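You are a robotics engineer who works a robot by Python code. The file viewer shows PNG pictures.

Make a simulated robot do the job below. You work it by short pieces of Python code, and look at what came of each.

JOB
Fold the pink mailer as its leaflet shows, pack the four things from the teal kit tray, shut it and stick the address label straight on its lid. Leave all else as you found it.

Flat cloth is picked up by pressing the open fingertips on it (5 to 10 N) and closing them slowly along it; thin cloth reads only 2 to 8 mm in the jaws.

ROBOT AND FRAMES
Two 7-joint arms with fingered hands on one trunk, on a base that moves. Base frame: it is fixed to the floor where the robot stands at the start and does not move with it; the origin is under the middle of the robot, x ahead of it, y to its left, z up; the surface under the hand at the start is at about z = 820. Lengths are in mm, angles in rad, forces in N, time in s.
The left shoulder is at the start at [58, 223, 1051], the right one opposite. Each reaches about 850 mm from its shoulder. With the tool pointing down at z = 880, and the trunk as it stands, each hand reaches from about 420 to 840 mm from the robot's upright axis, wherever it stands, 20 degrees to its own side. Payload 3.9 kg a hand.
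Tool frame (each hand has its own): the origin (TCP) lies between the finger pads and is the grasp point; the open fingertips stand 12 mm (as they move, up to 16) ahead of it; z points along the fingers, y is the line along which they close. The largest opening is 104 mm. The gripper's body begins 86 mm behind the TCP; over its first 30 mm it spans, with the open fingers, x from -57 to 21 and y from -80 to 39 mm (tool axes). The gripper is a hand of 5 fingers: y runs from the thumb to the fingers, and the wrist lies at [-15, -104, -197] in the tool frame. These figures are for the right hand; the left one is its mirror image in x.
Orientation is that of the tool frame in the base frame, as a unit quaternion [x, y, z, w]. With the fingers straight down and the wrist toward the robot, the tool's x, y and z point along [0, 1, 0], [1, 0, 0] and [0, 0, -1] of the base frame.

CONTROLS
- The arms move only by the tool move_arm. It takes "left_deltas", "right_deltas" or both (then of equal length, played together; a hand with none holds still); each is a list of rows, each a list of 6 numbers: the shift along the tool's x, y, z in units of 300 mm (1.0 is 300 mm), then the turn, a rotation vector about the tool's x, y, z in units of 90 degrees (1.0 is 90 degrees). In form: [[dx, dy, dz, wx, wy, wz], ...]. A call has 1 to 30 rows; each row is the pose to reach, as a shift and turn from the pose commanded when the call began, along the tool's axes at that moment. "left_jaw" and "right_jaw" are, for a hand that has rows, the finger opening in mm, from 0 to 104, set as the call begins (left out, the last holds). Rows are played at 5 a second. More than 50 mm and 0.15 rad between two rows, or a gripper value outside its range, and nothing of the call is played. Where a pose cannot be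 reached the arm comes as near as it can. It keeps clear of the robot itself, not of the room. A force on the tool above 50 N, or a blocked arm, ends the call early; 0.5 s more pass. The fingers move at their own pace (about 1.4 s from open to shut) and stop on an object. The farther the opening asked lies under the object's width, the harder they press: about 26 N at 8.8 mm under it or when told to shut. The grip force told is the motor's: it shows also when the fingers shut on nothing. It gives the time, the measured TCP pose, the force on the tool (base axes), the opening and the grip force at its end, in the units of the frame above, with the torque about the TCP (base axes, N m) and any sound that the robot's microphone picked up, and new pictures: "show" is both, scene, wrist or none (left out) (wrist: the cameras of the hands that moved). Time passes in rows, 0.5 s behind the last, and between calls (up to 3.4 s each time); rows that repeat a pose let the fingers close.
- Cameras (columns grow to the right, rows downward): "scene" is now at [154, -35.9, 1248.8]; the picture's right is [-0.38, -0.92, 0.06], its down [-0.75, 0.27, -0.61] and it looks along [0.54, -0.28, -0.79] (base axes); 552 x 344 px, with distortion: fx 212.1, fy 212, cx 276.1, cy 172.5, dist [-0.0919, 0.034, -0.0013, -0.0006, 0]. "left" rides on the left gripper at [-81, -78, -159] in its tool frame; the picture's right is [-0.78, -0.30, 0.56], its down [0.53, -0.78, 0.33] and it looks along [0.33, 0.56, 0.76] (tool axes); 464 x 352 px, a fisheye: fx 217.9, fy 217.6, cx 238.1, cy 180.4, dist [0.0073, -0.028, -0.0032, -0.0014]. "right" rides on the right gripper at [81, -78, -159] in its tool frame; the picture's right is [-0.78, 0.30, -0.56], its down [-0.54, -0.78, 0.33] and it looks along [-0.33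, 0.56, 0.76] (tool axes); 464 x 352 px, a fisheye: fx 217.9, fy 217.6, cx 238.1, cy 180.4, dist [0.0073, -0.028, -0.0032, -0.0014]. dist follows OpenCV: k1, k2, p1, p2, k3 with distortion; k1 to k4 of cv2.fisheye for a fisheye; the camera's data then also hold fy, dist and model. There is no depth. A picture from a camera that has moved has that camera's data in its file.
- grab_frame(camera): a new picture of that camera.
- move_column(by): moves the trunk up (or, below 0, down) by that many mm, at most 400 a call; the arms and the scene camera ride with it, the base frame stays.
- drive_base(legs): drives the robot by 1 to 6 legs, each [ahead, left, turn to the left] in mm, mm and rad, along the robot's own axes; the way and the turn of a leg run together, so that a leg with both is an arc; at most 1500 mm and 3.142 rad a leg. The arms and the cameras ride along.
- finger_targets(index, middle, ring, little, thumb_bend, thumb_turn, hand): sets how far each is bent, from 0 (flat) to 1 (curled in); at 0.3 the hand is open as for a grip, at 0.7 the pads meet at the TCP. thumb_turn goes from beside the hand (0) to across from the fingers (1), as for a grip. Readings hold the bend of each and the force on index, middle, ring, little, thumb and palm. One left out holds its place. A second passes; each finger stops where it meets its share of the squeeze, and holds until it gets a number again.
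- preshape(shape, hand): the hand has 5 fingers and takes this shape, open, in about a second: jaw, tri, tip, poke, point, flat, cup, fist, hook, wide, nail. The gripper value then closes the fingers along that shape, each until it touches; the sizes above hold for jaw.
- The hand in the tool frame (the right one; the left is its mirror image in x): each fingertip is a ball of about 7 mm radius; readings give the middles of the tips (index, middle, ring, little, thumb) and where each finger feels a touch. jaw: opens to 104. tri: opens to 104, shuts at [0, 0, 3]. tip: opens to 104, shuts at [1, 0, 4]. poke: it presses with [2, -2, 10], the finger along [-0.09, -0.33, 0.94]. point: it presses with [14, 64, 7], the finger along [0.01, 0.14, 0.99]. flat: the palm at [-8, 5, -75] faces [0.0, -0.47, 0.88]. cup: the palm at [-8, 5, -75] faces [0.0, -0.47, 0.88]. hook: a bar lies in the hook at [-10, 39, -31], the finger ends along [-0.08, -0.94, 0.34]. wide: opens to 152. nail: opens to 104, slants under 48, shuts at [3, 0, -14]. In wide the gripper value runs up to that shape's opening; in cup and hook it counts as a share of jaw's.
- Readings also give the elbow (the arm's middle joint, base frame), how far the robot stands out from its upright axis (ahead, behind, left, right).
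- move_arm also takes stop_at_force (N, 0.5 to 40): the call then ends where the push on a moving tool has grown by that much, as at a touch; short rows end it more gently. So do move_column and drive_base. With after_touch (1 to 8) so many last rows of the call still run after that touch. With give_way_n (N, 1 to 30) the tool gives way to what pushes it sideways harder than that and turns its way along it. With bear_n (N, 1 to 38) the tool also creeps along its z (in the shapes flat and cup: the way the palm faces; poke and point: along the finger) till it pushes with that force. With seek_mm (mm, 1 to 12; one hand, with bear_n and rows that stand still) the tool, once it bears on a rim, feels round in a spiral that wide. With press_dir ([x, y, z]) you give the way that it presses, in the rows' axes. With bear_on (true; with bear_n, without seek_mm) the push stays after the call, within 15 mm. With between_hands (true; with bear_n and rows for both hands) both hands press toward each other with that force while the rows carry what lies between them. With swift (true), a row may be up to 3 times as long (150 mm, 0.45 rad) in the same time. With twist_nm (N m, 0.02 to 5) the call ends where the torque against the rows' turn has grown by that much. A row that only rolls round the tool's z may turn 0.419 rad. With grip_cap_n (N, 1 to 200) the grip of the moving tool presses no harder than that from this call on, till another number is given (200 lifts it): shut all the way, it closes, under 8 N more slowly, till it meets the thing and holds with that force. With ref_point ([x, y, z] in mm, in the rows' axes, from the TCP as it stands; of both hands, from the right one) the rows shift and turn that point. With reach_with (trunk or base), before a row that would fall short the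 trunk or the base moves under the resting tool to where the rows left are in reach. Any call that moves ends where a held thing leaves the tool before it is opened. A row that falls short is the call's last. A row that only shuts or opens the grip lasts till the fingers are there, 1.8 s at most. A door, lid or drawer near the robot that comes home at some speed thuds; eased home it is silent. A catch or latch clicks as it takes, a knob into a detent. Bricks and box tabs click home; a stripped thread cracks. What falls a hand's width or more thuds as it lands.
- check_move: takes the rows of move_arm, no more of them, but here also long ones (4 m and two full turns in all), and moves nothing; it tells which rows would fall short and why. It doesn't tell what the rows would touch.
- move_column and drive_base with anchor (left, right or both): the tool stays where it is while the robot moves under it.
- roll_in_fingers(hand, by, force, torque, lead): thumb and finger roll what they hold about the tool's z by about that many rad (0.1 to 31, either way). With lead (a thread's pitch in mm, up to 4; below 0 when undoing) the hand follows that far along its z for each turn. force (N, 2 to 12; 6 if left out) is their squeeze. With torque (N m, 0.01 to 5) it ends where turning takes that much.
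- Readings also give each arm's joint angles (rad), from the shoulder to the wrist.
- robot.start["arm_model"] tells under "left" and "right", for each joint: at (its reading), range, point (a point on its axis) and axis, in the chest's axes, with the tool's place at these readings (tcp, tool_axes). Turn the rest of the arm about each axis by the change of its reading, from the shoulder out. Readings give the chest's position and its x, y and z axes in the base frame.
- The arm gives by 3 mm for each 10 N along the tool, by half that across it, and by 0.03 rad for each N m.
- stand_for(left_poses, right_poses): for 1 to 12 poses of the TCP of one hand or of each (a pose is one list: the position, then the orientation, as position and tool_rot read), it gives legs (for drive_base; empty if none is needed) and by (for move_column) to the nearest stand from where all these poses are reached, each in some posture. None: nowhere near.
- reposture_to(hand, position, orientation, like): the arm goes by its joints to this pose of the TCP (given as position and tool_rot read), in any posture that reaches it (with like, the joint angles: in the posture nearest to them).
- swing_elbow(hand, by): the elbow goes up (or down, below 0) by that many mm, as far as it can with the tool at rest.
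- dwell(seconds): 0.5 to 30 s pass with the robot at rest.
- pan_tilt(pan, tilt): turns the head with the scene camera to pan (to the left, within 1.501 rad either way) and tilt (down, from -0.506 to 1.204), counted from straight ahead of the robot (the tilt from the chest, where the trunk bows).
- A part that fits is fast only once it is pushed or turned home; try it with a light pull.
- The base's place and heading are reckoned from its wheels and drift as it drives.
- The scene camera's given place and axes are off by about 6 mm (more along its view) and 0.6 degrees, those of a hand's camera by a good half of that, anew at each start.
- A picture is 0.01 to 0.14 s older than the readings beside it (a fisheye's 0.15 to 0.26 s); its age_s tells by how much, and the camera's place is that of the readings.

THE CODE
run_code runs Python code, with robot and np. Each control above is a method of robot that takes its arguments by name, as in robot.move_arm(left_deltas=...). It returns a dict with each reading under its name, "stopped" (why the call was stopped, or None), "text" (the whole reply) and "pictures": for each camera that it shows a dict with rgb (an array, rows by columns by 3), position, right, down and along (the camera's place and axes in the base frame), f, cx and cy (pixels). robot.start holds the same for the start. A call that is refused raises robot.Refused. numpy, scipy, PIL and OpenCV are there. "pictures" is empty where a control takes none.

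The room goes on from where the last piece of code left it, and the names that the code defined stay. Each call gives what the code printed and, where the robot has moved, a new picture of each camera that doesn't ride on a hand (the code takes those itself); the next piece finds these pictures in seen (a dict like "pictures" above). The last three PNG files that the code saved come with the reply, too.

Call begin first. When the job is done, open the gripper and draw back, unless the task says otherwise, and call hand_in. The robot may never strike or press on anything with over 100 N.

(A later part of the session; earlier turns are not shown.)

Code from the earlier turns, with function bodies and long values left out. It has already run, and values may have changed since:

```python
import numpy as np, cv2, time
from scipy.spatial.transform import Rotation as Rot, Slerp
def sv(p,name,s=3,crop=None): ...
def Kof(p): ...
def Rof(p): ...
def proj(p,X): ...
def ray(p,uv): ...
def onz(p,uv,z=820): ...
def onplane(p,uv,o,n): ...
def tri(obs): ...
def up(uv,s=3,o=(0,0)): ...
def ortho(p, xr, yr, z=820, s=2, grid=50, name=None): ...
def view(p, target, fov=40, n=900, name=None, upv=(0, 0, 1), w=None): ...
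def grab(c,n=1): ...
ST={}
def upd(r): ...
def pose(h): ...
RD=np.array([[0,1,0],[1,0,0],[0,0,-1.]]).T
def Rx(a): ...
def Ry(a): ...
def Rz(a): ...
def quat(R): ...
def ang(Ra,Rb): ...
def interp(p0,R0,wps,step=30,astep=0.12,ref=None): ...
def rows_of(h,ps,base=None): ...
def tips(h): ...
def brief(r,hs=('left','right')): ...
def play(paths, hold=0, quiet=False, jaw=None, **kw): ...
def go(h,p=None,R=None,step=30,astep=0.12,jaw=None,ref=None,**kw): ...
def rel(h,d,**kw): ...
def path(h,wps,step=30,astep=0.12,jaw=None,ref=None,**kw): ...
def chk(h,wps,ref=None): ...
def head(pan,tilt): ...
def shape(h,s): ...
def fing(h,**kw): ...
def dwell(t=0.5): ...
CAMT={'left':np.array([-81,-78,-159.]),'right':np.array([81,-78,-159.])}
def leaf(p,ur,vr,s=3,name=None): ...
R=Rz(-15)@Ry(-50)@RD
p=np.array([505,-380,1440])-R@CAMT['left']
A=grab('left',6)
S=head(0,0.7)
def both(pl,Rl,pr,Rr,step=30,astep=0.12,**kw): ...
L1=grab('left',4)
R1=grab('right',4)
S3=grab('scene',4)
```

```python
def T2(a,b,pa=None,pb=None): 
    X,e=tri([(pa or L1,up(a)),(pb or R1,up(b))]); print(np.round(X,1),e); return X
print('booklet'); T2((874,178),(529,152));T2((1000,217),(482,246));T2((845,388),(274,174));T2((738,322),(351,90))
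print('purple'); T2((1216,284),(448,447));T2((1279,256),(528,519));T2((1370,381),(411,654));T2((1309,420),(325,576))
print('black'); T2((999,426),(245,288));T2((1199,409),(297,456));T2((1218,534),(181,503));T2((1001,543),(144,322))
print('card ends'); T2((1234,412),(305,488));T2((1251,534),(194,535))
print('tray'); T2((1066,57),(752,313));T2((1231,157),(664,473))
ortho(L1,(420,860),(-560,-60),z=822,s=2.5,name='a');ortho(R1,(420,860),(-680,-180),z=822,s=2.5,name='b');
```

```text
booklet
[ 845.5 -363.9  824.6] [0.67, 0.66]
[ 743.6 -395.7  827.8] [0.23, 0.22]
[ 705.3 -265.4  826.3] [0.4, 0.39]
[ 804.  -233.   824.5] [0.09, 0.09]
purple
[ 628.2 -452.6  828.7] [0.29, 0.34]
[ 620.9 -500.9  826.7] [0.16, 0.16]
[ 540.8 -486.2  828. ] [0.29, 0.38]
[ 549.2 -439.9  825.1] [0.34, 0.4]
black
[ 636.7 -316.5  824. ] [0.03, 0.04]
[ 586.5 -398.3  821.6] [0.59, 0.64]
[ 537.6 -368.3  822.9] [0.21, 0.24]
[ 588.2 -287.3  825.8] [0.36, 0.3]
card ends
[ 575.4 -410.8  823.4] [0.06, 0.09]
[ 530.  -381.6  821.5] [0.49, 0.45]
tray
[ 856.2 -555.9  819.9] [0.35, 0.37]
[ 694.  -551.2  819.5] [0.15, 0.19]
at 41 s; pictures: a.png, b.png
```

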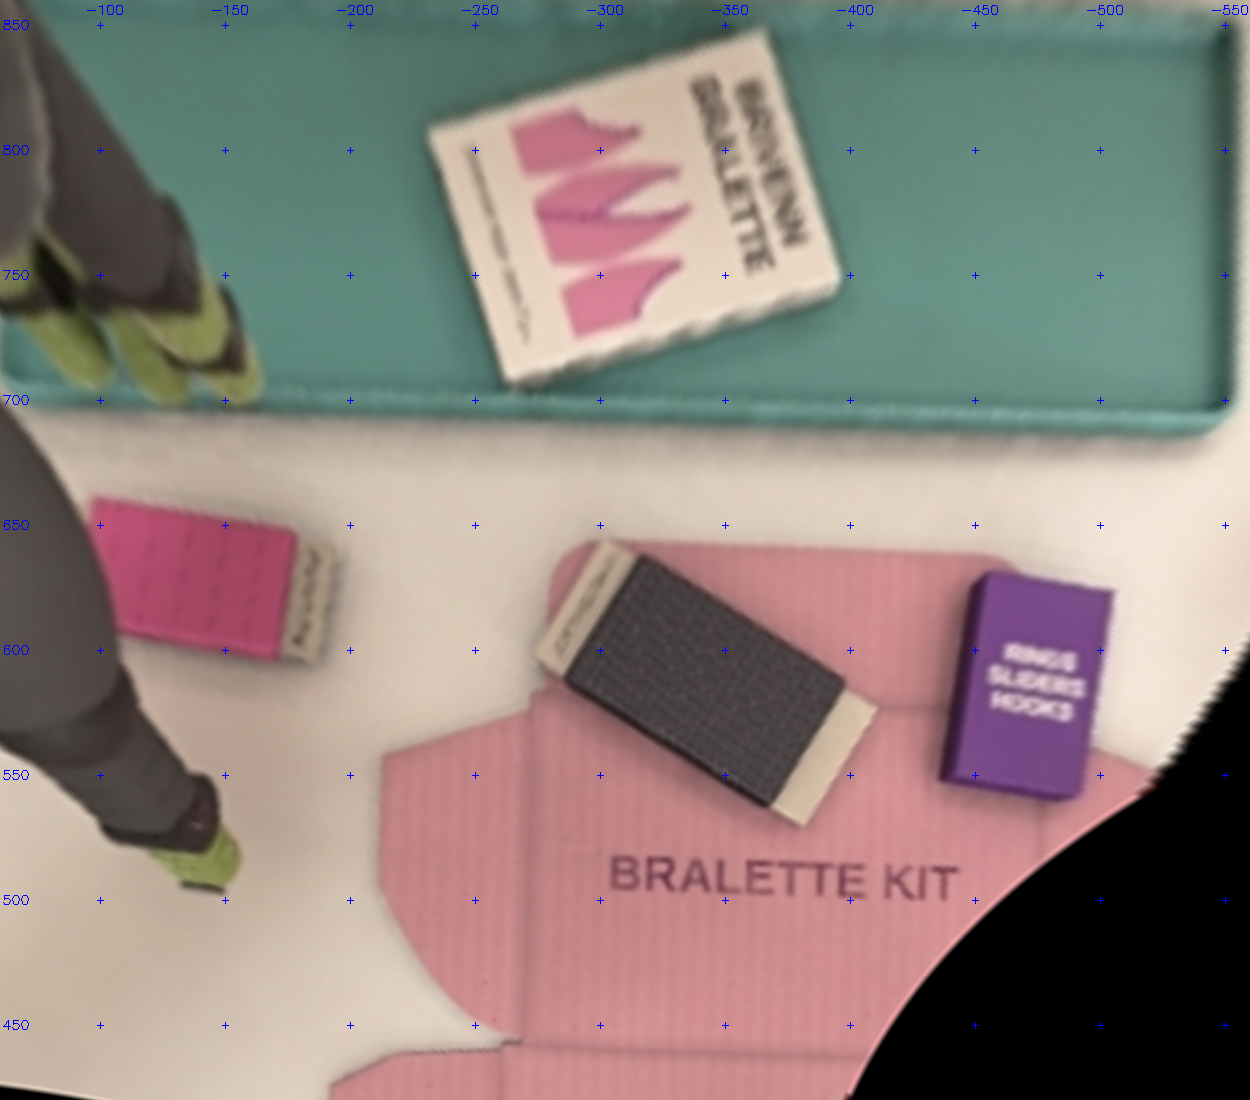

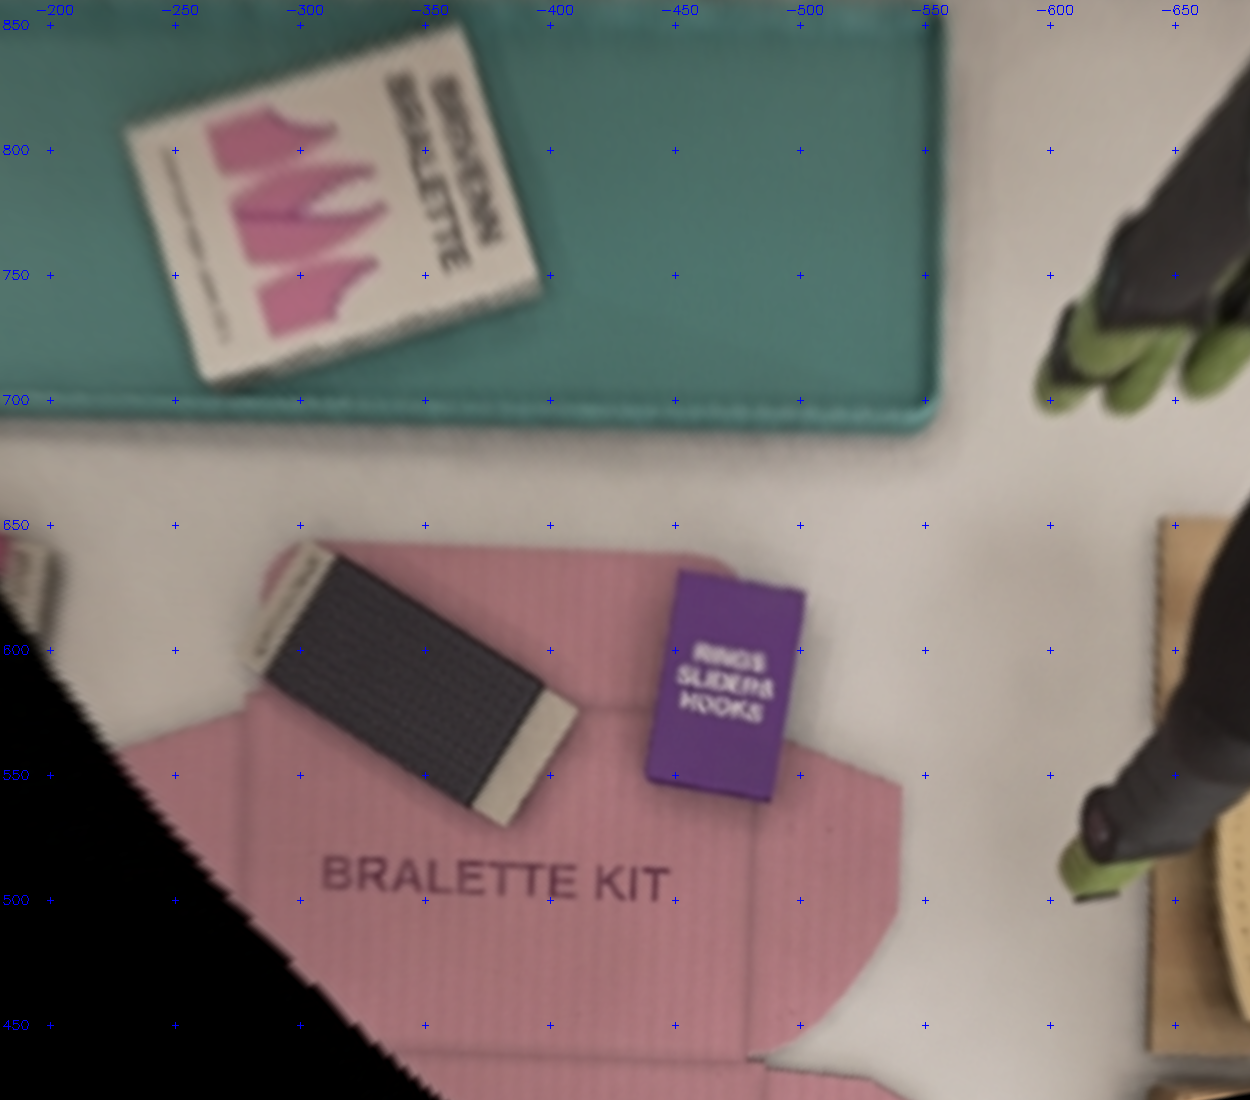

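```python
CAL={'left':[L1],'right':[R1],'scene':[S3]}
def camgo(h,cam,R):
    return np.asarray(cam,float)-R@CAMT[h]
go('right',(380,-680,1080),RD,quiet=True)
for cam,R in [((330,-380,1130),Rz(-20)@RD),((400,-300,1120),Rz(-70)@RD),((300,-250,1080),Rz(-50)@Ry(-10)@RD),((420,-420,1130),Ry(20)@Rx(-10)@RD),((260,-330,1060),Rz(-30)@RD)]:
    p=camgo('left',cam,R); t=chk('left',[(p,R)]); print(p,t[:60])
    if t.startswith('every'):
        go('left',p,R,quiet=True); dwell(0.6); CAL['left'].append(grab('left',3))
go('left',(380,-80,1080),RD,quiet=True)
for cam,R in [((330,-370,1130),Rz(20)@RD),((400,-450,1120),Rz(70)@RD),((300,-500,1080),Rz(50)@Ry(-10)@RD),((420,-330,1130),Ry(20)@Rx(10)@RD),((260,-420,1060),Rz(30)@RD)]:
    p=camgo('right',cam,R); t=chk('right',[(p,R)]); print(p,t[:60])
    if t.startswith('every'):
        go('right',p,R,quiet=True); dwell(0.6); CAL['right'].append(grab('right',3))
go('right',(380,-640,1080),RD,quiet=True)
for pt in [(0.3,0.9),(-0.3,0.6),(0,1.0),(0,0.75)]:
    head(*pt); CAL['scene'].append(grab('scene',3))
def mont(ims,cols,name,s=1):
    h=max(i.shape[0] for i in ims);w=max(i.shape[1] for i in ims);rows=(len(ims)+cols-1)//cols
    M=np.zeros((h*rows,w*cols,3),np.uint8)
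    for k,i in enumerate(ims): M[k//cols*h:k//cols*h+i.shape[0],k%cols*w:k%cols*w+i.shape[1]]=i
    sv(M,name,s)
mont([ortho(p,(130,680),(-660,-90),z=815,s=0.7,grid=0) for c in CAL for p in CAL[c]],4,'a')
```

```text
[ 431.    -330.562  971.   ] every row is in reach
left fingertips at the last pose, as n
[ 502.793 -345.592  961.   ] every row is in reach
left fingertips at the last pose, as n
[ 429.173 -277.928  936.96 ] every row is in reach
left fingertips at the last pose, as n
[ 434.93  -367.841  942.964] every row is in reach
left fingertips at the last pose, as n
[ 368.05  -298.852  901.   ] every row is in reach
left fingertips at the last pose, as n
[ 431.    -419.438  971.   ] every row is in reach
right fingertips at the last pose, as 
[ 502.793 -404.408  961.   ] right hand would fall short: row 1 (row 1: joint 1, 2 at its
[ 429.173 -472.072  936.96 ] every row is in reach
right fingertips at the last pose, as 
[ 434.93  -382.159  942.964] right hand would fall short: row 1 (row 1: joint 2 at its en
[ 368.05  -451.148  901.   ] every row is in reach
right fingertips at the last pose, as
at 75 s; pictures: scene, a.png
```

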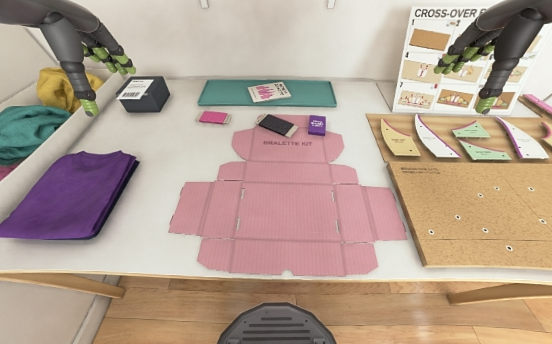

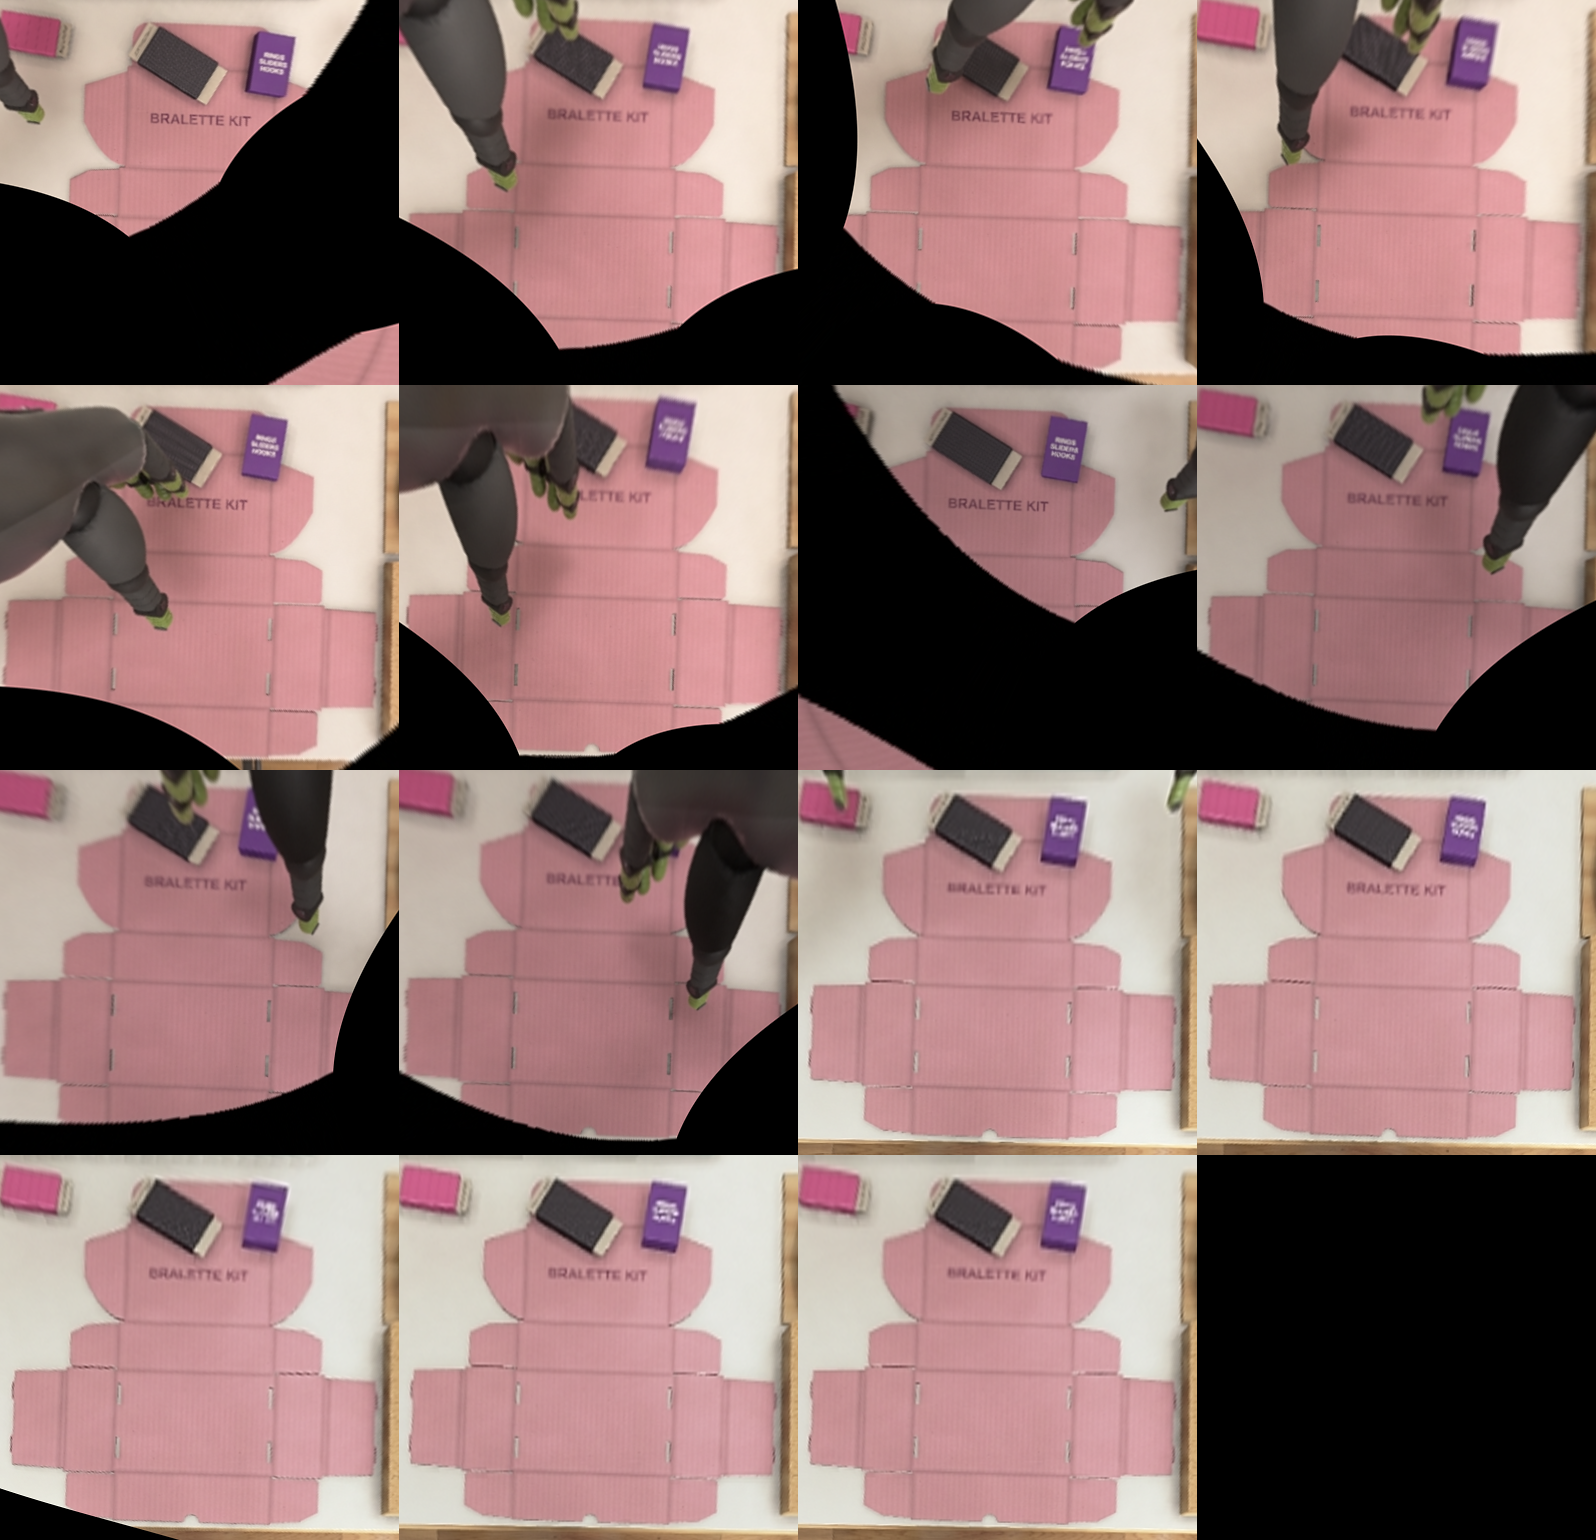

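```python
shape('left','poke'); print(ST['left_fingertips'],ST['left_bend'])
go('left',(470,-110,860),RD)
r=go('left',(470,-110,815),RD,step=3,stop_at_force=2); print(r['text']); print(tips('left'))
r=dwell(0.5); brief(r,['left']); print(tips('left'))
S=grab('scene',3); view(S,(470,-110,880),fov=45,name='a')
rel('left',(0,0,60))
```

```text
[[-2.1, 5.2, 4.8], [8.8, -2.5, -44.8], [25.0, -7.4, -52.0], [37.6, -7.9, -57.4], [-11.8, -0.8, -39.5]] [0.66, 0.91, 0.93, 0.93, 1.0, 0.93]
L p=[ 470.1 -110.1  859.3] F=[ 0.   0.5 -0.6] w=0.1 ff=[0.0, 0.0, 0.0, 0.0, 0.0, 0.1] |  stopped: None ["left joints allow a turn about the tool's z of: [3.316, -2.443]"]
L p=[ 471.  -111.2  830.8] F=[0.4 0.2 1.1] w=0.1 ff=[0.9, 0.1, 0.1, 0.0, 0.0, 0.1] |  stopped: stopped in row 12 (left hand): the force on the tool changed by as much as was asked; the commanded pose now lies on the row's line, as far along as the tool got ['left_touch: [[-5.1, 3.1, 10.4], -, -, -, -]', "left joints allow a turn about the tool's z of: [3.491, -2.618]", "stopped in row 12 (left hand): the force on the tool changed by as much as was asked; the commanded pose now lies on the row's line, as far along as the tool got"]
clock: 82.0
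left_position: [471.0, -111.2, 830.8]
left_tool_rot: [0.707, 0.707, 0.002, -0.001]
left_force: [0.4, 0.2, 1.1]
left_ft_torque: [0.0, -0.02, 0.0]
left_width: 0.1
left_grip_force: 0.0
left_shape: poke
left_bend: [0.71, 0.93, 0.95, 0.96, 1.0, 1.0]
left_finger forces: [0.9, 0.1, 0.1, 0.0, 0.0, 0.1]
left_fingertips: [[-1.5, 0.3, 2.9], [9.2, -3.3, -46.9], [24.7, -6.7, -55.1], [38.2, -8.2, -61.6], [-7.3, -2.8, -40.6]]
left_touch: [[-5.1, 3.1, 10.4], -, -, -, -]
left_joint angles: [1.431, 0.932, -1.232, 1.911, 0.901, -1.326, 0.96]
left_elbow: [170.3, 133.3, 990.5]
right_position: [382.3, -640.2, 1078.7]
right_tool_rot: [0.706, 0.708, -0.001, -0.001]
right_force: [0.4, -0.3, -0.3]
right_ft_torque: [-0.01, -0.04, 0.03]
right_width: 103.6
right_grip_force: 0.1
right_shape: jaw
right_bend: [0.3, 0.3, 0.3, 0.3, 0.3, 0.97]
right_finger forces: [0.0, 0.0, 0.1, 0.0, 0.0, 0.1]
right_fingertips: [[6.0, 58.2, 3.3], [-11.3, 58.8, 4.1], [-28.2, 58.9, -0.1], [-41.8, 57.5, -19.5], [-0.5, -58.9, 2.3]]
right_joint angles: [-0.356, 2.046, 1.07, 1.925, 1.691, -1.381, 0.775]
right_elbow: [67.5, -851.4, 1185.7]
left joints allow a turn about the tool's z of: [3.491, -2.618]
trunk travel left (down, up): [-172.0, 219.0]
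robot x, y, heading: [-90.1, -343.0, 0.003]
stands out: [603.0, 425.0, 548.0, 582.0]
chest position: [-67.1, -343.3, 1055.1]
chest axes: [[0.9851, 0.0046, -0.1719], [-0.0046, 1.0, 0.0003], [0.1719, 0.0005, 0.9851]]
head pan, tilt: [0.0, 0.749]
stopped in row 12 (left hand): the force on the tool changed by as much as was asked; the commanded pose now lies on the row's line, as far along as the tool got
[[ 471.304 -112.688  827.894]
 [ 467.634 -102.199  877.734]
 [ 464.222  -86.734  885.995]
 [ 462.713  -73.262  892.55 ]
 [ 468.143 -118.672  871.365]]
L p=[ 470.8 -110.7  830.9] F=[ 1.3 -0.5  0.2] w=0.1 ff=[0.5, 0.0, 0.0, 0.0, 0.1, 0.1] |  stopped: None ['left_mean force: [0.48, -0.22, 0.5]', 'left_touch: [[-5.0, 3.2, 11.2], -, -, -, -]', 'right_mean force: [0.11, -0.12, -0.17]']
[[ 471.102 -112.188  827.994]
 [ 467.447 -101.694  877.834]
 [ 464.057  -86.224  886.095]
 [ 462.567  -72.75   892.65 ]
 [ 467.932 -118.168  871.465]]
L p=[ 468.8 -110.6  891.4] F=[0.1 0.2 0.5] w=0.1 ff=[0.0, 0.0, 0.0, 0.1, 0.0, 0.1] |  stopped: None ["left joints allow a turn about the tool's z of: [3.316, -2.618]"]
at 83 s; pictures: scene, a.png
```

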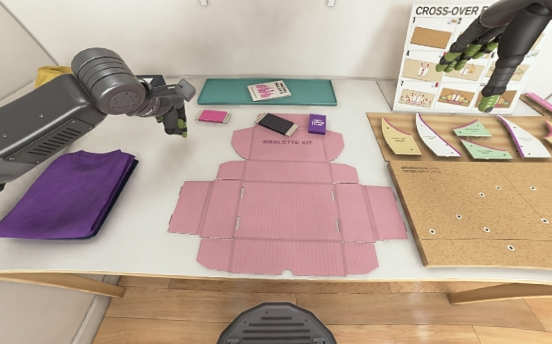

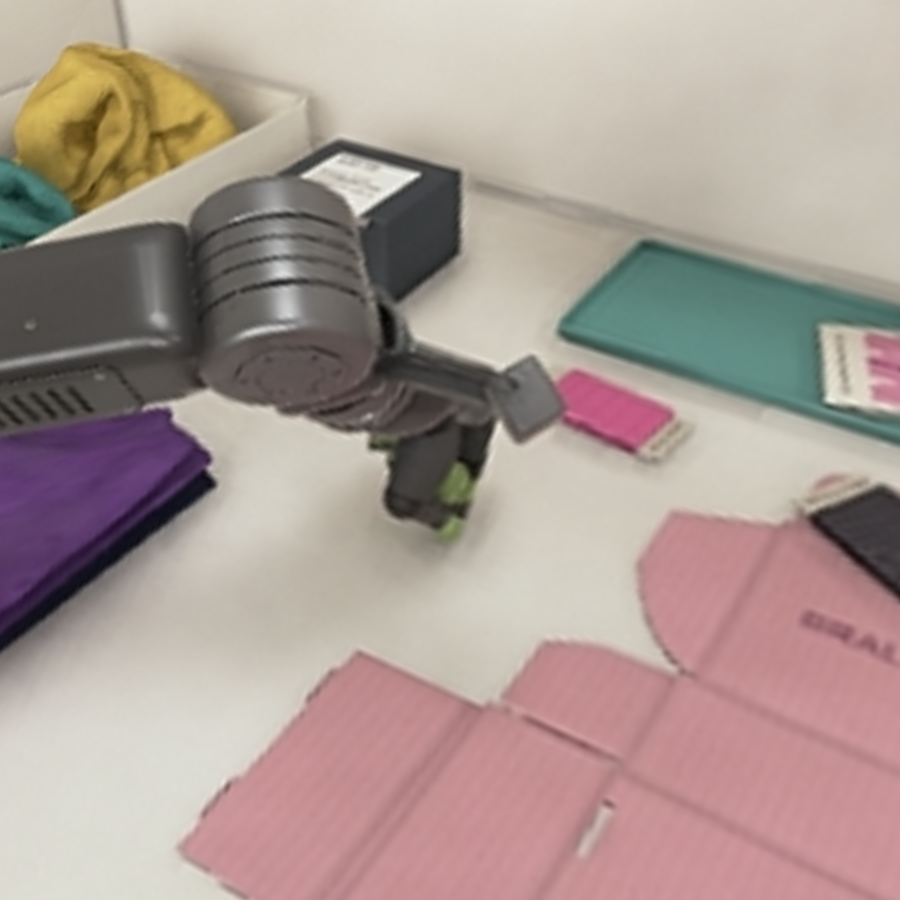

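```python
from scipy.optimize import least_squares
COR={c:np.zeros(6) for c in CAL}
def cor(p,c,v=None):
    v=COR[c] if v is None else v
    Rm=Rof(p); q=dict(p); q['position']=p['position']+v[:3]@Rm
    Rn=Rot.from_rotvec(v[3:]/1000).as_matrix()@Rm
    q['right'],q['down'],q['along']=Rn; return q
feat=[(505,-330),(503,-425),(557,-214),(443,-266),(436,-484),(427,-192),(378,-192),(376,-112),(342,-260),(266,-257),(333,-478),(257,-475),(365,-552),(418,-552),(546,-540),(237,-110),(228,-184),(180,-184),(160,-362),(213,-545),(172,-542),(505,-212)]
def patch(p,c,hw,z,s=2):
    xs=c[0]+np.arange(hw,-hw-1e-6,-1/s); ys=c[1]+np.arange(hw,-hw-1e-6,-1/s)
    Y,X=np.meshgrid(ys,xs); P=np.stack([X.ravel(),Y.ravel(),np.full(X.size,z)],1)
    uv=proj(p,P).astype(np.float32)
    im=cv2.remap(p['rgb'],uv[:,0].reshape(X.shape),uv[:,1].reshape(X.shape),cv2.INTER_CUBIC).astype(np.float32)
    return im
def gfeat(im): 
    g=cv2.GaussianBlur(im[...,1],(0,0),2.0); return g
def match(im,t):
    m=cv2.matchTemplate(gfeat(im),gfeat(t),cv2.TM_CCOEFF_NORMED); _,mx,_,(u,v)=cv2.minMaxLoc(m)
    if u in(0,m.shape[1]-1) or v in (0,m.shape[0]-1): return None
    du=0.5*(m[v,u-1]-m[v,u+1])/(m[v,u-1]-2*m[v,u]+m[v,u+1]); dv=0.5*(m[v-1,u]-m[v+1,u])/(m[v-1,u]-2*m[v,u]+m[v+1,u])
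    return mx,u+du-(m.shape[1]-1)/2,v+dv-(m.shape[0]-1)/2
zz=816
for it in range(2):
    views=[(c,p) for c in CAL for p in CAL[c]]
    obs=[]
    for k,f in enumerate(feat):
        ok=[]
        for c,p in views:
            q=cor(p,c); im=patch(q,f,30,zz)
            if im.max(2).min()>70 and ((im[...,1]-im[...,2])>35).sum()==0: ok.append((np.linalg.norm(q['position']-np.r_[f,zz]),c,p,q,im))
        ok.sort(key=lambda a:a[0]); t=patch(ok[0][3],f,20,zz)
        for d,c,p,q,im in ok:
            m=match(im,t)
            if m and m[0]>0.85: obs.append((k,c,p,proj(q,[f[0]-m[2]/2,f[1]-m[1]/2,zz])[0]))
    cs=list(CAL)
    def res(x):
        P=np.c_[x[18:].reshape(-1,2),np.full(len(feat),822.)]
        cache={}
        out=[]
        for k,c,p,uv in obs:
            if id(p) not in cache: cache[id(p)]=cor(p,c,x[cs.index(c)*6:cs.index(c)*6+6])
            out+=list(proj(cache[id(p)],P[k])[0]-uv)
        return np.r_[out,x[:18]/np.array(([3.5]*3+[6]*3)*2+[6]*3+[10]*3)*0.3]
    s=least_squares(res,np.r_[np.zeros(18),np.ravel(feat)],loss='soft_l1',f_scale=0.4)
    for i,c in enumerate(cs): COR[c]=s.x[i*6:i*6+6]
    print(len(obs),np.sqrt(np.mean(s.fun[:-18]**2)),COR); zz=822
_grab=grab
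def grab(c,n=2): return cor(_grab(c,n),c)
ims=[ortho(cor(p,c),(140,660),(-650,-90),z=822,s=2.5,grid=0).astype(float) for c,p in views]
mont([i.astype(np.uint8) for i in ims],4,'a',0.28)
ortho(cor(CAL['left'][4],'left'),(140,660),(-650,-90),z=822,s=2.5,name='b');
```

```text
Traceback (most recent call last):
  File "code17", line 32, in <module>
    ok.sort(key=lambda a:a[0]); t=patch(ok[0][3],f,20,zz)
                                        ~~^^^
IndexError: list index out of range
at 83 s; pictures: none, as the robot has not moved
```

```python
zz=816
for it in range(2):
    views=[(c,p) for c in CAL for p in CAL[c]]
    obs=[]
    for k,f in enumerate(feat):
        ok=[]
        for c,p in views:
            q=cor(p,c); im=patch(q,f,28,zz)
            if (im.max(2)<60).mean()<0.004 and ((im[...,1]-im[...,2])>40).mean()<0.004: ok.append((np.linalg.norm(q['position']-np.r_[f,zz]),c,p,q,im))
        if len(ok)<2: print('skip',f); continue
        ok.sort(key=lambda a:a[0]); t=patch(ok[0][3],f,18,zz)
        for d,c,p,q,im in ok:
            m=match(im,t)
            if m and m[0]>0.85: obs.append((k,c,p,proj(q,[f[0]-m[2]/2,f[1]-m[1]/2,zz])[0]))
    cs=list(CAL)
    def res(x):
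        P=np.c_[x[18:].reshape(-1,2),np.full(len(feat),822.)]
        cache={}
        out=[]
        for k,c,p,uv in obs:
            if id(p) not in cache: cache[id(p)]=cor(p,c,x[cs.index(c)*6:cs.index(c)*6+6])
            out+=list(proj(cache[id(p)],P[k])[0]-uv)
        return np.r_[out,x[:18]/np.array(([3.5]*3+[6]*3)*2+[6]*3+[10]*3)*0.3]
    s=least_squares(res,np.r_[np.zeros(18),np.ravel(feat)],loss='soft_l1',f_scale=0.4)
    for i,c in enumerate(cs): COR[c]=s.x[i*6:i*6+6]
    print(len(obs),np.sqrt(np.mean(s.fun[:-18]**2)),COR); zz=822
_grab=grab
def grab(c,n=2): return cor(_grab(c,n),c)
def mos(ps,xr,yr,z,s):
    ims=np.array([ortho(p,xr,yr,z=z,s=s,grid=0) for p in ps]); return np.median(ims,0).astype(np.uint8)
ortho(cor(CAL['left'][4],'left'),(140,660),(-650,-90),z=822,s=2.5,name='b');
ortho(cor(CAL['scene'][3],'scene'),(140,660),(-650,-90),z=822,s=2.5,name='a');
```

```text
skip (172, -542)
152 0.2779775214243302 {'left': array([ 2.99 ,  2.835,  0.197, -4.595, -5.653,  0.243]), 'right': array([-3.345, -0.008, -1.765,  7.521,  2.372,  1.404]), 'scene': array([-1.504, -1.867, -0.343, -1.838, -5.664, -4.658])}
skip (172, -542)
162 0.29989706794674303 {'left': array([ 2.976,  2.62 ,  0.412, -4.115, -5.923,  0.021]), 'right': array([-3.085, -0.393, -1.275,  8.225,  3.517,  2.955]), 'scene': array([-1.294, -1.667,  0.041, -2.3  , -5.67 , -4.776])}
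at 83 s; pictures: b.png, a.png
```

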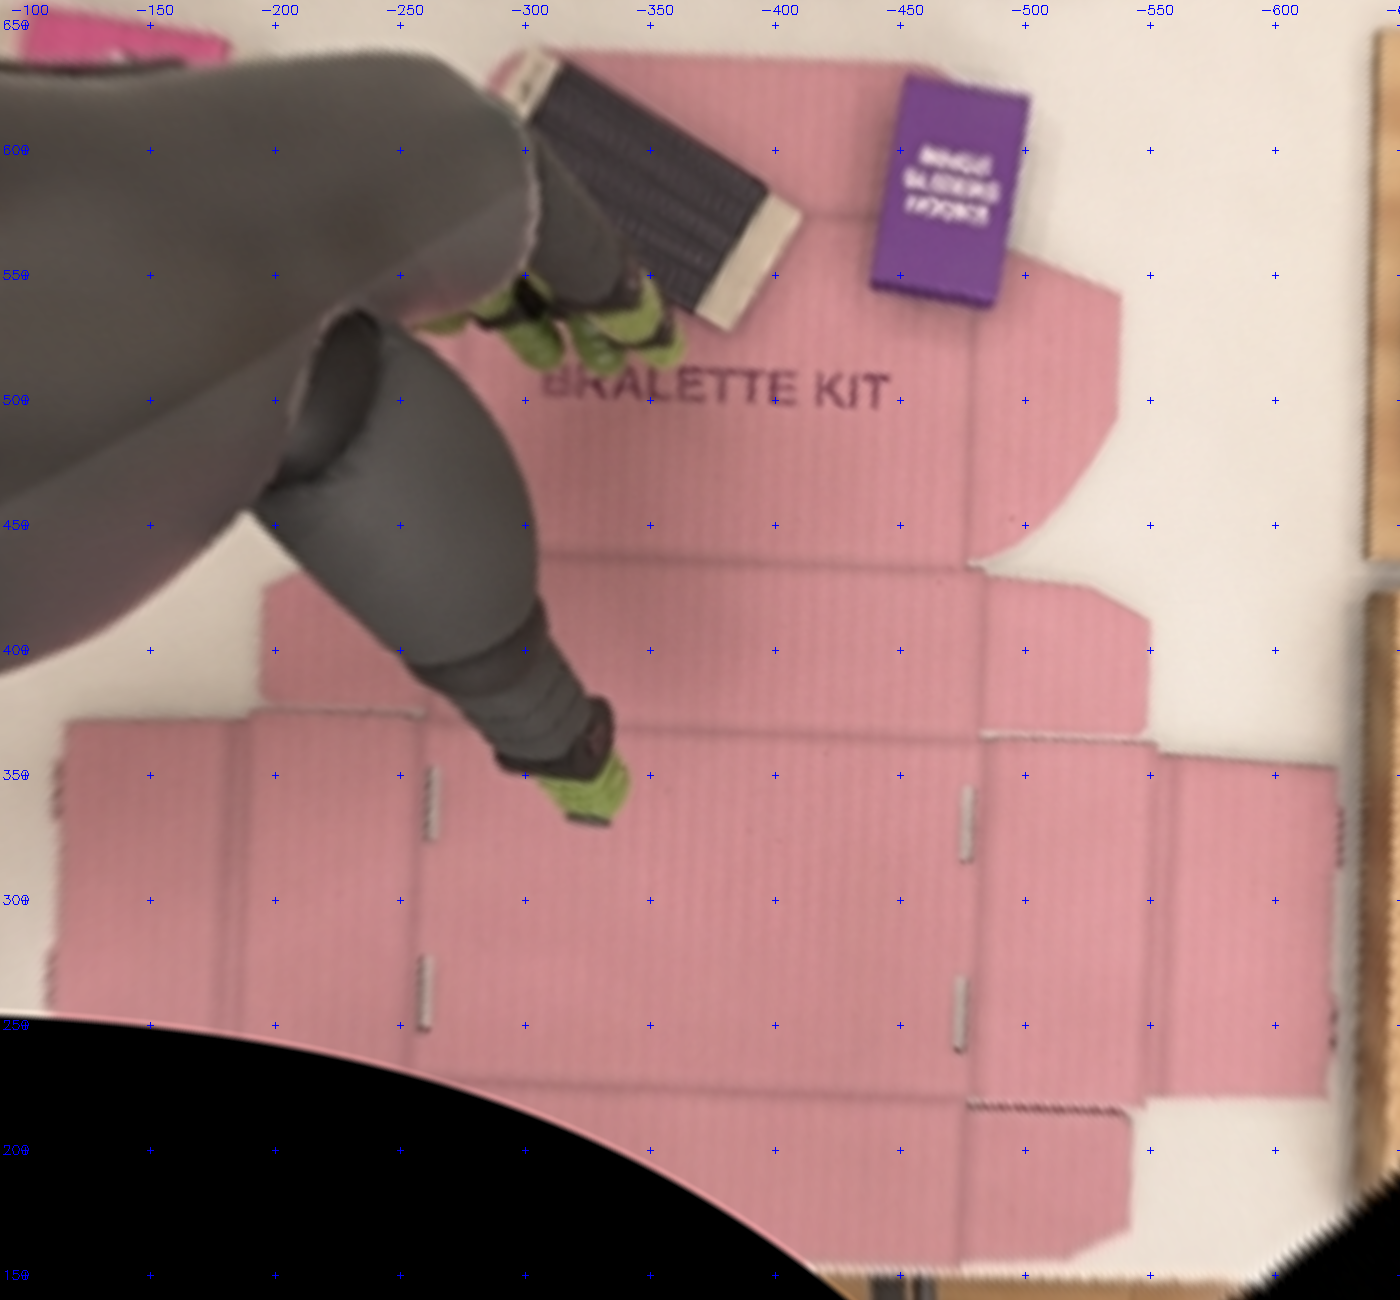

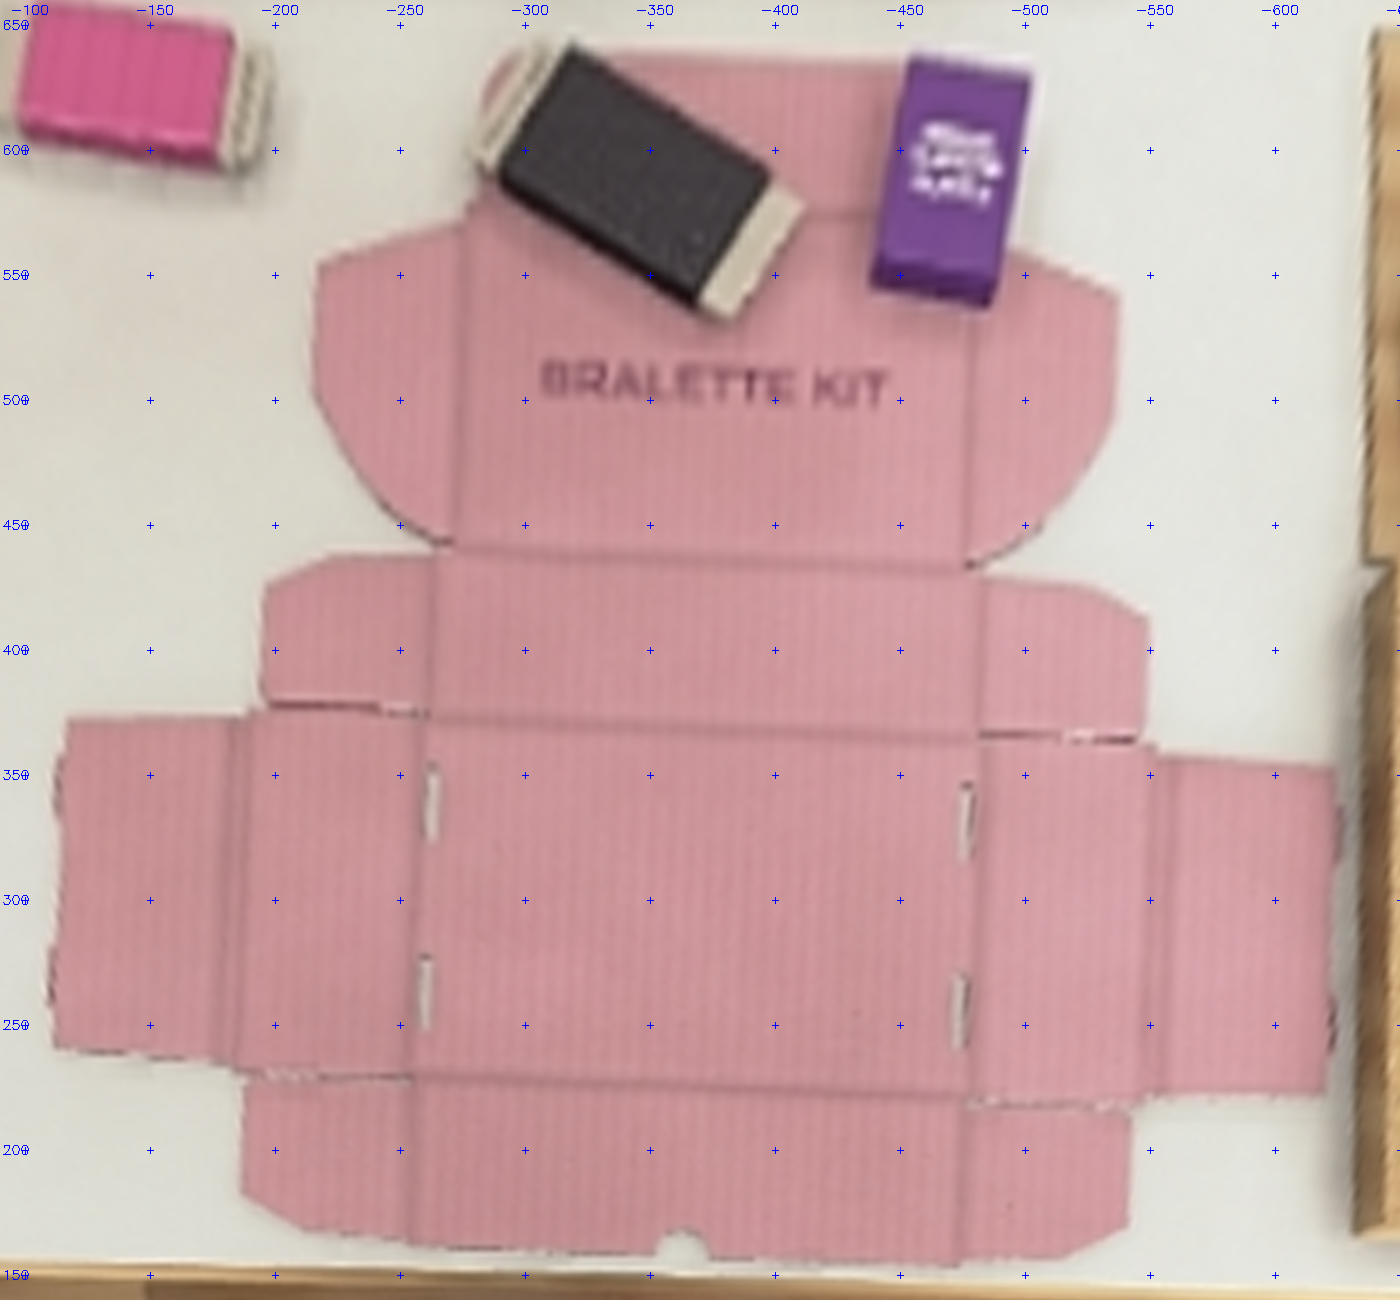

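```python
L1c=cor(L1,'left');R1c=cor(R1,'right')
def T2(a,b,pa=None,pb=None): 
    X,e=tri([(pa or L1c,up(a)),(pb or R1c,up(b))]); print(np.round(X,1),e); return X
print('booklet'); T2((874,178),(529,152));T2((1000,217),(482,246));T2((845,388),(274,174));T2((738,322),(351,90))
print('purple'); T2((1216,284),(448,447));T2((1279,256),(528,519));T2((1370,381),(411,654));T2((1309,420),(325,576))
print('black'); T2((999,426),(245,288));T2((1199,409),(297,456));T2((1218,534),(181,503));T2((1001,543),(144,322))
print('card ends'); T2((1234,412),(305,488));T2((1251,534),(194,535))
print('tray'); T2((1066,57),(752,313));T2((1231,157),(664,473))
print(onz(L1c,up([(633,622),(757,570),(778,660),(672,700)]),832))
for sh in ['jaw','tri','tip','nail','point','flat','hook','cup','wide']:
    shape('left',sh); dwell(0.5); print(sh,ST['left_fingertips'],ST['left_bend'])
shape('left','jaw');
```

```text
booklet
[ 831.1 -365.1  829.3] [0.22, 0.22]
[ 732.5 -395.7  832.8] [0.08, 0.1]
[ 695.6 -269.   831.1] [0.62, 0.6]
[ 791.1 -238.1  829.1] [0.42, 0.41]
purple
[ 620.7 -450.7  833.8] [0.41, 0.46]
[ 613.4 -497.7  832.2] [0.08, 0.08]
[ 535.7 -483.3  833.1] [0.32, 0.41]
[ 544.  -438.2  830.1] [0.41, 0.48]
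black
[ 629.1 -318.4  829. ] [0.16, 0.18]
[ 580.3 -397.8  826.8] [0.71, 0.76]
[ 532.8 -368.3  828. ] [0.36, 0.39]
[ 582.  -289.8  831. ] [0.2, 0.16]
card ends
[ 569.5 -409.9  828.5] [0.15, 0.19]
[ 525.3 -381.3  826.6] [0.34, 0.3]
tray
[ 839.7 -550.9  826.4] [0.16, 0.18]
[ 683.6 -546.4  825.9] [0.38, 0.43]
[[ 650.219 -111.244  832.   ]
 [ 635.304 -187.429  832.   ]
 [ 589.463 -180.266  832.   ]
 [ 598.98  -120.701  832.   ]]
jaw [[-6.4, 57.2, 3.4], [10.9, 59.3, 4.1], [26.4, 60.3, -0.2], [42.0, 56.5, -18.4], [0.5, -59.2, 1.9]] [0.31, 0.3, 0.3, 0.3, 0.33, 0.97]
tri [[-8.6, 59.2, 3.4], [9.0, 58.7, 3.5], [24.7, -7.2, -54.7], [35.8, -8.5, -60.9], [0.5, -59.2, 1.9]] [0.3, 0.3, 0.95, 0.96, 0.33, 0.97]
tip [[0.1, 57.6, 1.5], [8.9, -4.1, -46.7], [24.7, -7.2, -54.7], [36.4, -8.0, -62.2], [0.5, -59.2, 1.9]] [0.31, 0.93, 0.95, 0.96, 0.33, 0.97]
nail [[0.1, 57.6, 1.5], [8.9, -4.1, -46.7], [24.7, -7.2, -54.7], [36.4, -8.0, -62.2], [0.5, -59.2, 1.9]] [0.31, 0.93, 0.95, 0.96, 0.33, 0.97]
point [[-14.5, 61.9, -0.5], [10.1, -7.2, -57.5], [25.4, -9.5, -63.0], [36.2, -10.1, -66.8], [-17.9, 30.6, -26.8]] [0.29, 1.0, 1.0, 1.0, 0.99, 0.86]
flat [[-11.6, 96.4, -25.6], [11.4, 107.3, -20.2], [33.1, 97.1, -23.6], [53.7, 75.5, -34.1], [-41.6, 56.6, -46.9]] [0.0, 0.0, 0.0, 0.0, 0.32, 0.01]
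hook [[-9.3, 34.2, -15.9], [9.9, 35.5, -9.9], [27.9, 31.9, -14.7], [47.3, 21.1, -29.9], [-49.7, 48.7, -41.8]] [0.59, 0.53, 0.57, 0.68, 0.75, 0.13]
cup [[-18.7, 98.0, -28.1], [9.0, 109.9, -23.5], [37.0, 100.4, -28.3], [64.5, 77.1, -39.9], [-53.2, 41.2, -34.8]] [0.0, 0.0, 0.0, 0.0, 0.76, 0.25]
wide [[-5.8, 84.0, -15.6], [10.8, 83.1, -13.2], [27.0, 83.8, -17.3], [46.1, 78.0, -38.0], [0.6, -83.1, -14.8]] [0.14, 0.16, 0.13, 0.0, 0.0, 1.0]
at 98 s; pictures: scene
```

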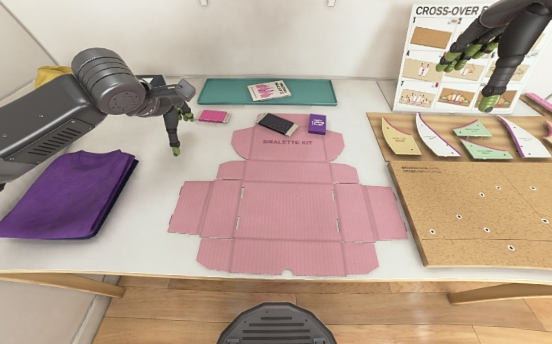

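```python
def jaw(h,w,n=6,**kw):
    r=upd(robot.move_arm(**{h+'_deltas':[[0]*6]*n,h+'_jaw':float(w)},**kw)); return r
go('left',(470,-150,960),RD,quiet=True)
TIP={}
for sh in ['jaw','nail']:
    shape('left',sh)
    for w in [104,85,70,60,50,40,30,20,10,0]:
        jaw('left',w,4); TIP[sh,w]=np.array(ST['left_fingertips'])
        print(sh,w,ST['left_width'],ST['left_fingertips'],ST['left_bend'])
```

```text
jaw 104 98.3 [[-5.5, 59.8, 3.2], [11.2, 59.9, 3.8], [27.4, 58.4, 0.8], [42.0, 54.1, -17.3], [0.4, -59.7, 1.6]] [0.3, 0.3, 0.3, 0.34, 0.36, 0.97]
jaw 85 84.7 [[-6.5, 48.9, 4.4], [11.0, 49.5, 4.0], [26.6, 51.0, 0.1], [43.6, 51.6, -15.8], [-0.6, -50.2, 3.2]] [0.37, 0.37, 0.37, 0.37, 0.38, 0.98]
jaw 70 70.7 [[-5.7, 42.2, 3.6], [10.8, 41.9, 4.0], [27.0, 42.7, 0.0], [42.8, 44.4, -13.3], [-0.3, -42.5, 2.8]] [0.43, 0.43, 0.43, 0.44, 0.43, 0.99]
jaw 60 60.5 [[-6.6, 37.4, 4.2], [10.7, 37.3, 3.3], [27.0, 36.8, 0.8], [42.7, 39.1, -12.3], [-0.1, -38.0, 2.4]] [0.47, 0.47, 0.47, 0.47, 0.47, 1.0]
jaw 50 50.1 [[-5.4, 32.1, 4.0], [9.6, 32.3, 4.1], [27.9, 32.9, 0.0], [43.2, 35.6, -12.7], [0.1, -33.3, 3.5]] [0.51, 0.51, 0.5, 0.51, 0.51, 1.0]
jaw 40 39.9 [[-6.1, 27.2, 3.7], [10.6, 27.3, 3.9], [27.3, 27.9, 0.2], [43.1, 29.1, -11.9], [0.2, -28.4, 3.4]] [0.55, 0.55, 0.55, 0.55, 0.55, 1.0]
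jaw 30 29.4 [[-6.2, 20.9, 4.7], [11.5, 22.0, 3.9], [27.0, 22.6, 0.3], [41.6, 25.1, -12.2], [0.5, -22.7, 2.3]] [0.58, 0.59, 0.58, 0.59, 0.58, 1.0]
jaw 20 19.7 [[-6.3, 17.3, 3.2], [11.6, 16.8, 4.7], [28.5, 18.4, -0.2], [41.5, 19.9, -11.3], [0.2, -17.8, 3.6]] [0.62, 0.62, 0.62, 0.62, 0.62, 1.0]
jaw 10 10.7 [[-5.9, 12.6, 4.4], [10.4, 12.1, 3.9], [28.4, 12.7, -0.5], [41.9, 15.0, -12.6], [-0.3, -12.5, 3.1]] [0.67, 0.66, 0.66, 0.66, 0.66, 1.0]
jaw 0 0.1 [[-9.9, 5.3, 4.1], [11.3, 4.1, 4.0], [28.2, 3.1, -0.2], [42.8, 5.0, -11.7], [-0.3, 4.2, 0.3]] [0.7, 0.71, 0.71, 0.71, 0.7, 1.0]
nail 104 97.4 [[0.3, 58.5, 2.5], [9.3, -2.7, -46.7], [24.7, -8.5, -55.7], [36.1, -8.0, -61.3], [-0.4, -59.7, 1.4]] [0.31, 0.93, 0.95, 0.96, 0.34, 0.97]
nail 85 83.9 [[-0.7, 33.7, 8.0], [8.9, -3.0, -49.7], [25.0, -7.1, -57.8], [35.7, -8.2, -63.5], [0.1, -30.8, 3.6]] [0.45, 0.95, 0.97, 0.98, 0.42, 1.0]
nail 70 70.5 [[-0.5, 42.1, 3.7], [8.2, -4.0, -46.8], [25.6, -6.5, -54.6], [36.6, -8.2, -61.9], [0.6, -43.7, 2.1]] [0.43, 0.93, 0.95, 0.96, 0.44, 1.0]
nail 60 60.0 [[-0.2, 36.6, -5.1], [8.2, -4.0, -46.8], [25.6, -6.5, -54.6], [36.3, -8.3, -61.4], [0.1, -37.5, -5.5]] [0.51, 0.93, 0.95, 0.96, 0.38, 1.0]
nail 50 50.1 [[-0.4, 31.8, -12.2], [8.2, -4.0, -46.8], [25.6, -6.5, -54.6], [36.3, -8.3, -61.4], [-1.2, -33.3, -13.3]] [0.58, 0.93, 0.95, 0.96, 0.38, 1.0]
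nail 40 41.1 [[-1.4, 28.0, -14.8], [8.2, -4.0, -46.8], [25.6, -6.5, -54.6], [37.1, -9.0, -60.3], [-1.3, -27.6, -14.9]] [0.64, 0.93, 0.95, 0.96, 0.43, 1.0]
nail 30 29.9 [[-2.0, 21.4, -14.1], [8.2, -4.0, -46.8], [25.6, -6.5, -54.6], [36.2, -8.4, -62.2], [-2.1, -22.9, -14.7]] [0.7, 0.93, 0.95, 0.96, 0.5, 1.0]
nail 20 19.9 [[-3.6, 17.5, -13.8], [8.2, -4.0, -46.8], [25.6, -6.5, -54.6], [36.2, -8.4, -62.2], [-2.1, -17.8, -15.0]] [0.72, 0.93, 0.95, 0.96, 0.5, 1.0]
nail 10 10.1 [[-3.1, 11.3, -14.1], [8.2, -4.0, -46.8], [25.6, -6.5, -54.6], [36.2, -8.4, -62.2], [-3.5, -13.1, -15.3]] [0.74, 0.93, 0.95, 0.96, 0.5, 1.0]
nail 0 0.0 [[-4.5, 2.8, -13.9], [8.5, -3.9, -54.1], [25.1, -6.8, -61.9], [35.2, -6.5, -67.2], [-1.7, -5.4, -15.0]] [0.77, 0.97, 0.99, 1.0, 0.51, 1.0]
at 131 s; pictures: scene
```

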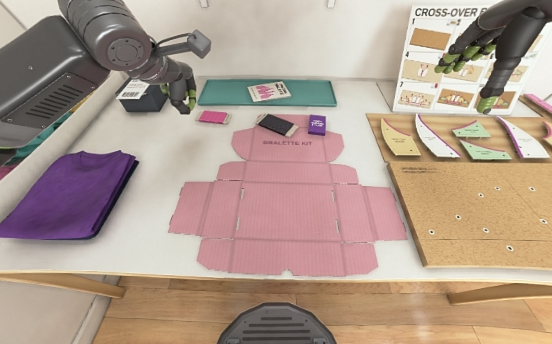

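```python
jaw('left',40,6)
go('left',(470,-300,1000),RD,quiet=True)
R=Rz(40)@Ry(-35)@RD
p=camgo('right',(440,-470,1040),R); print(p,R@np.array([-0.33,0.56,0.76]),chk('right',[(p,R)]))
```

```text
[ 610.874 -432.358  954.494] [ 0.897  0.322 -0.301] every row is in reach
right fingertips at the last pose, as now bent (base frame): [[645.0, -397.0, 984.0], [657.0, -409.0, 984.0], [667.0, -424.0, 987.0], [667.0, -443.0, 1001.0], [575.0, -463.0, 918.0]]
at 135 s; pictures: scene
```

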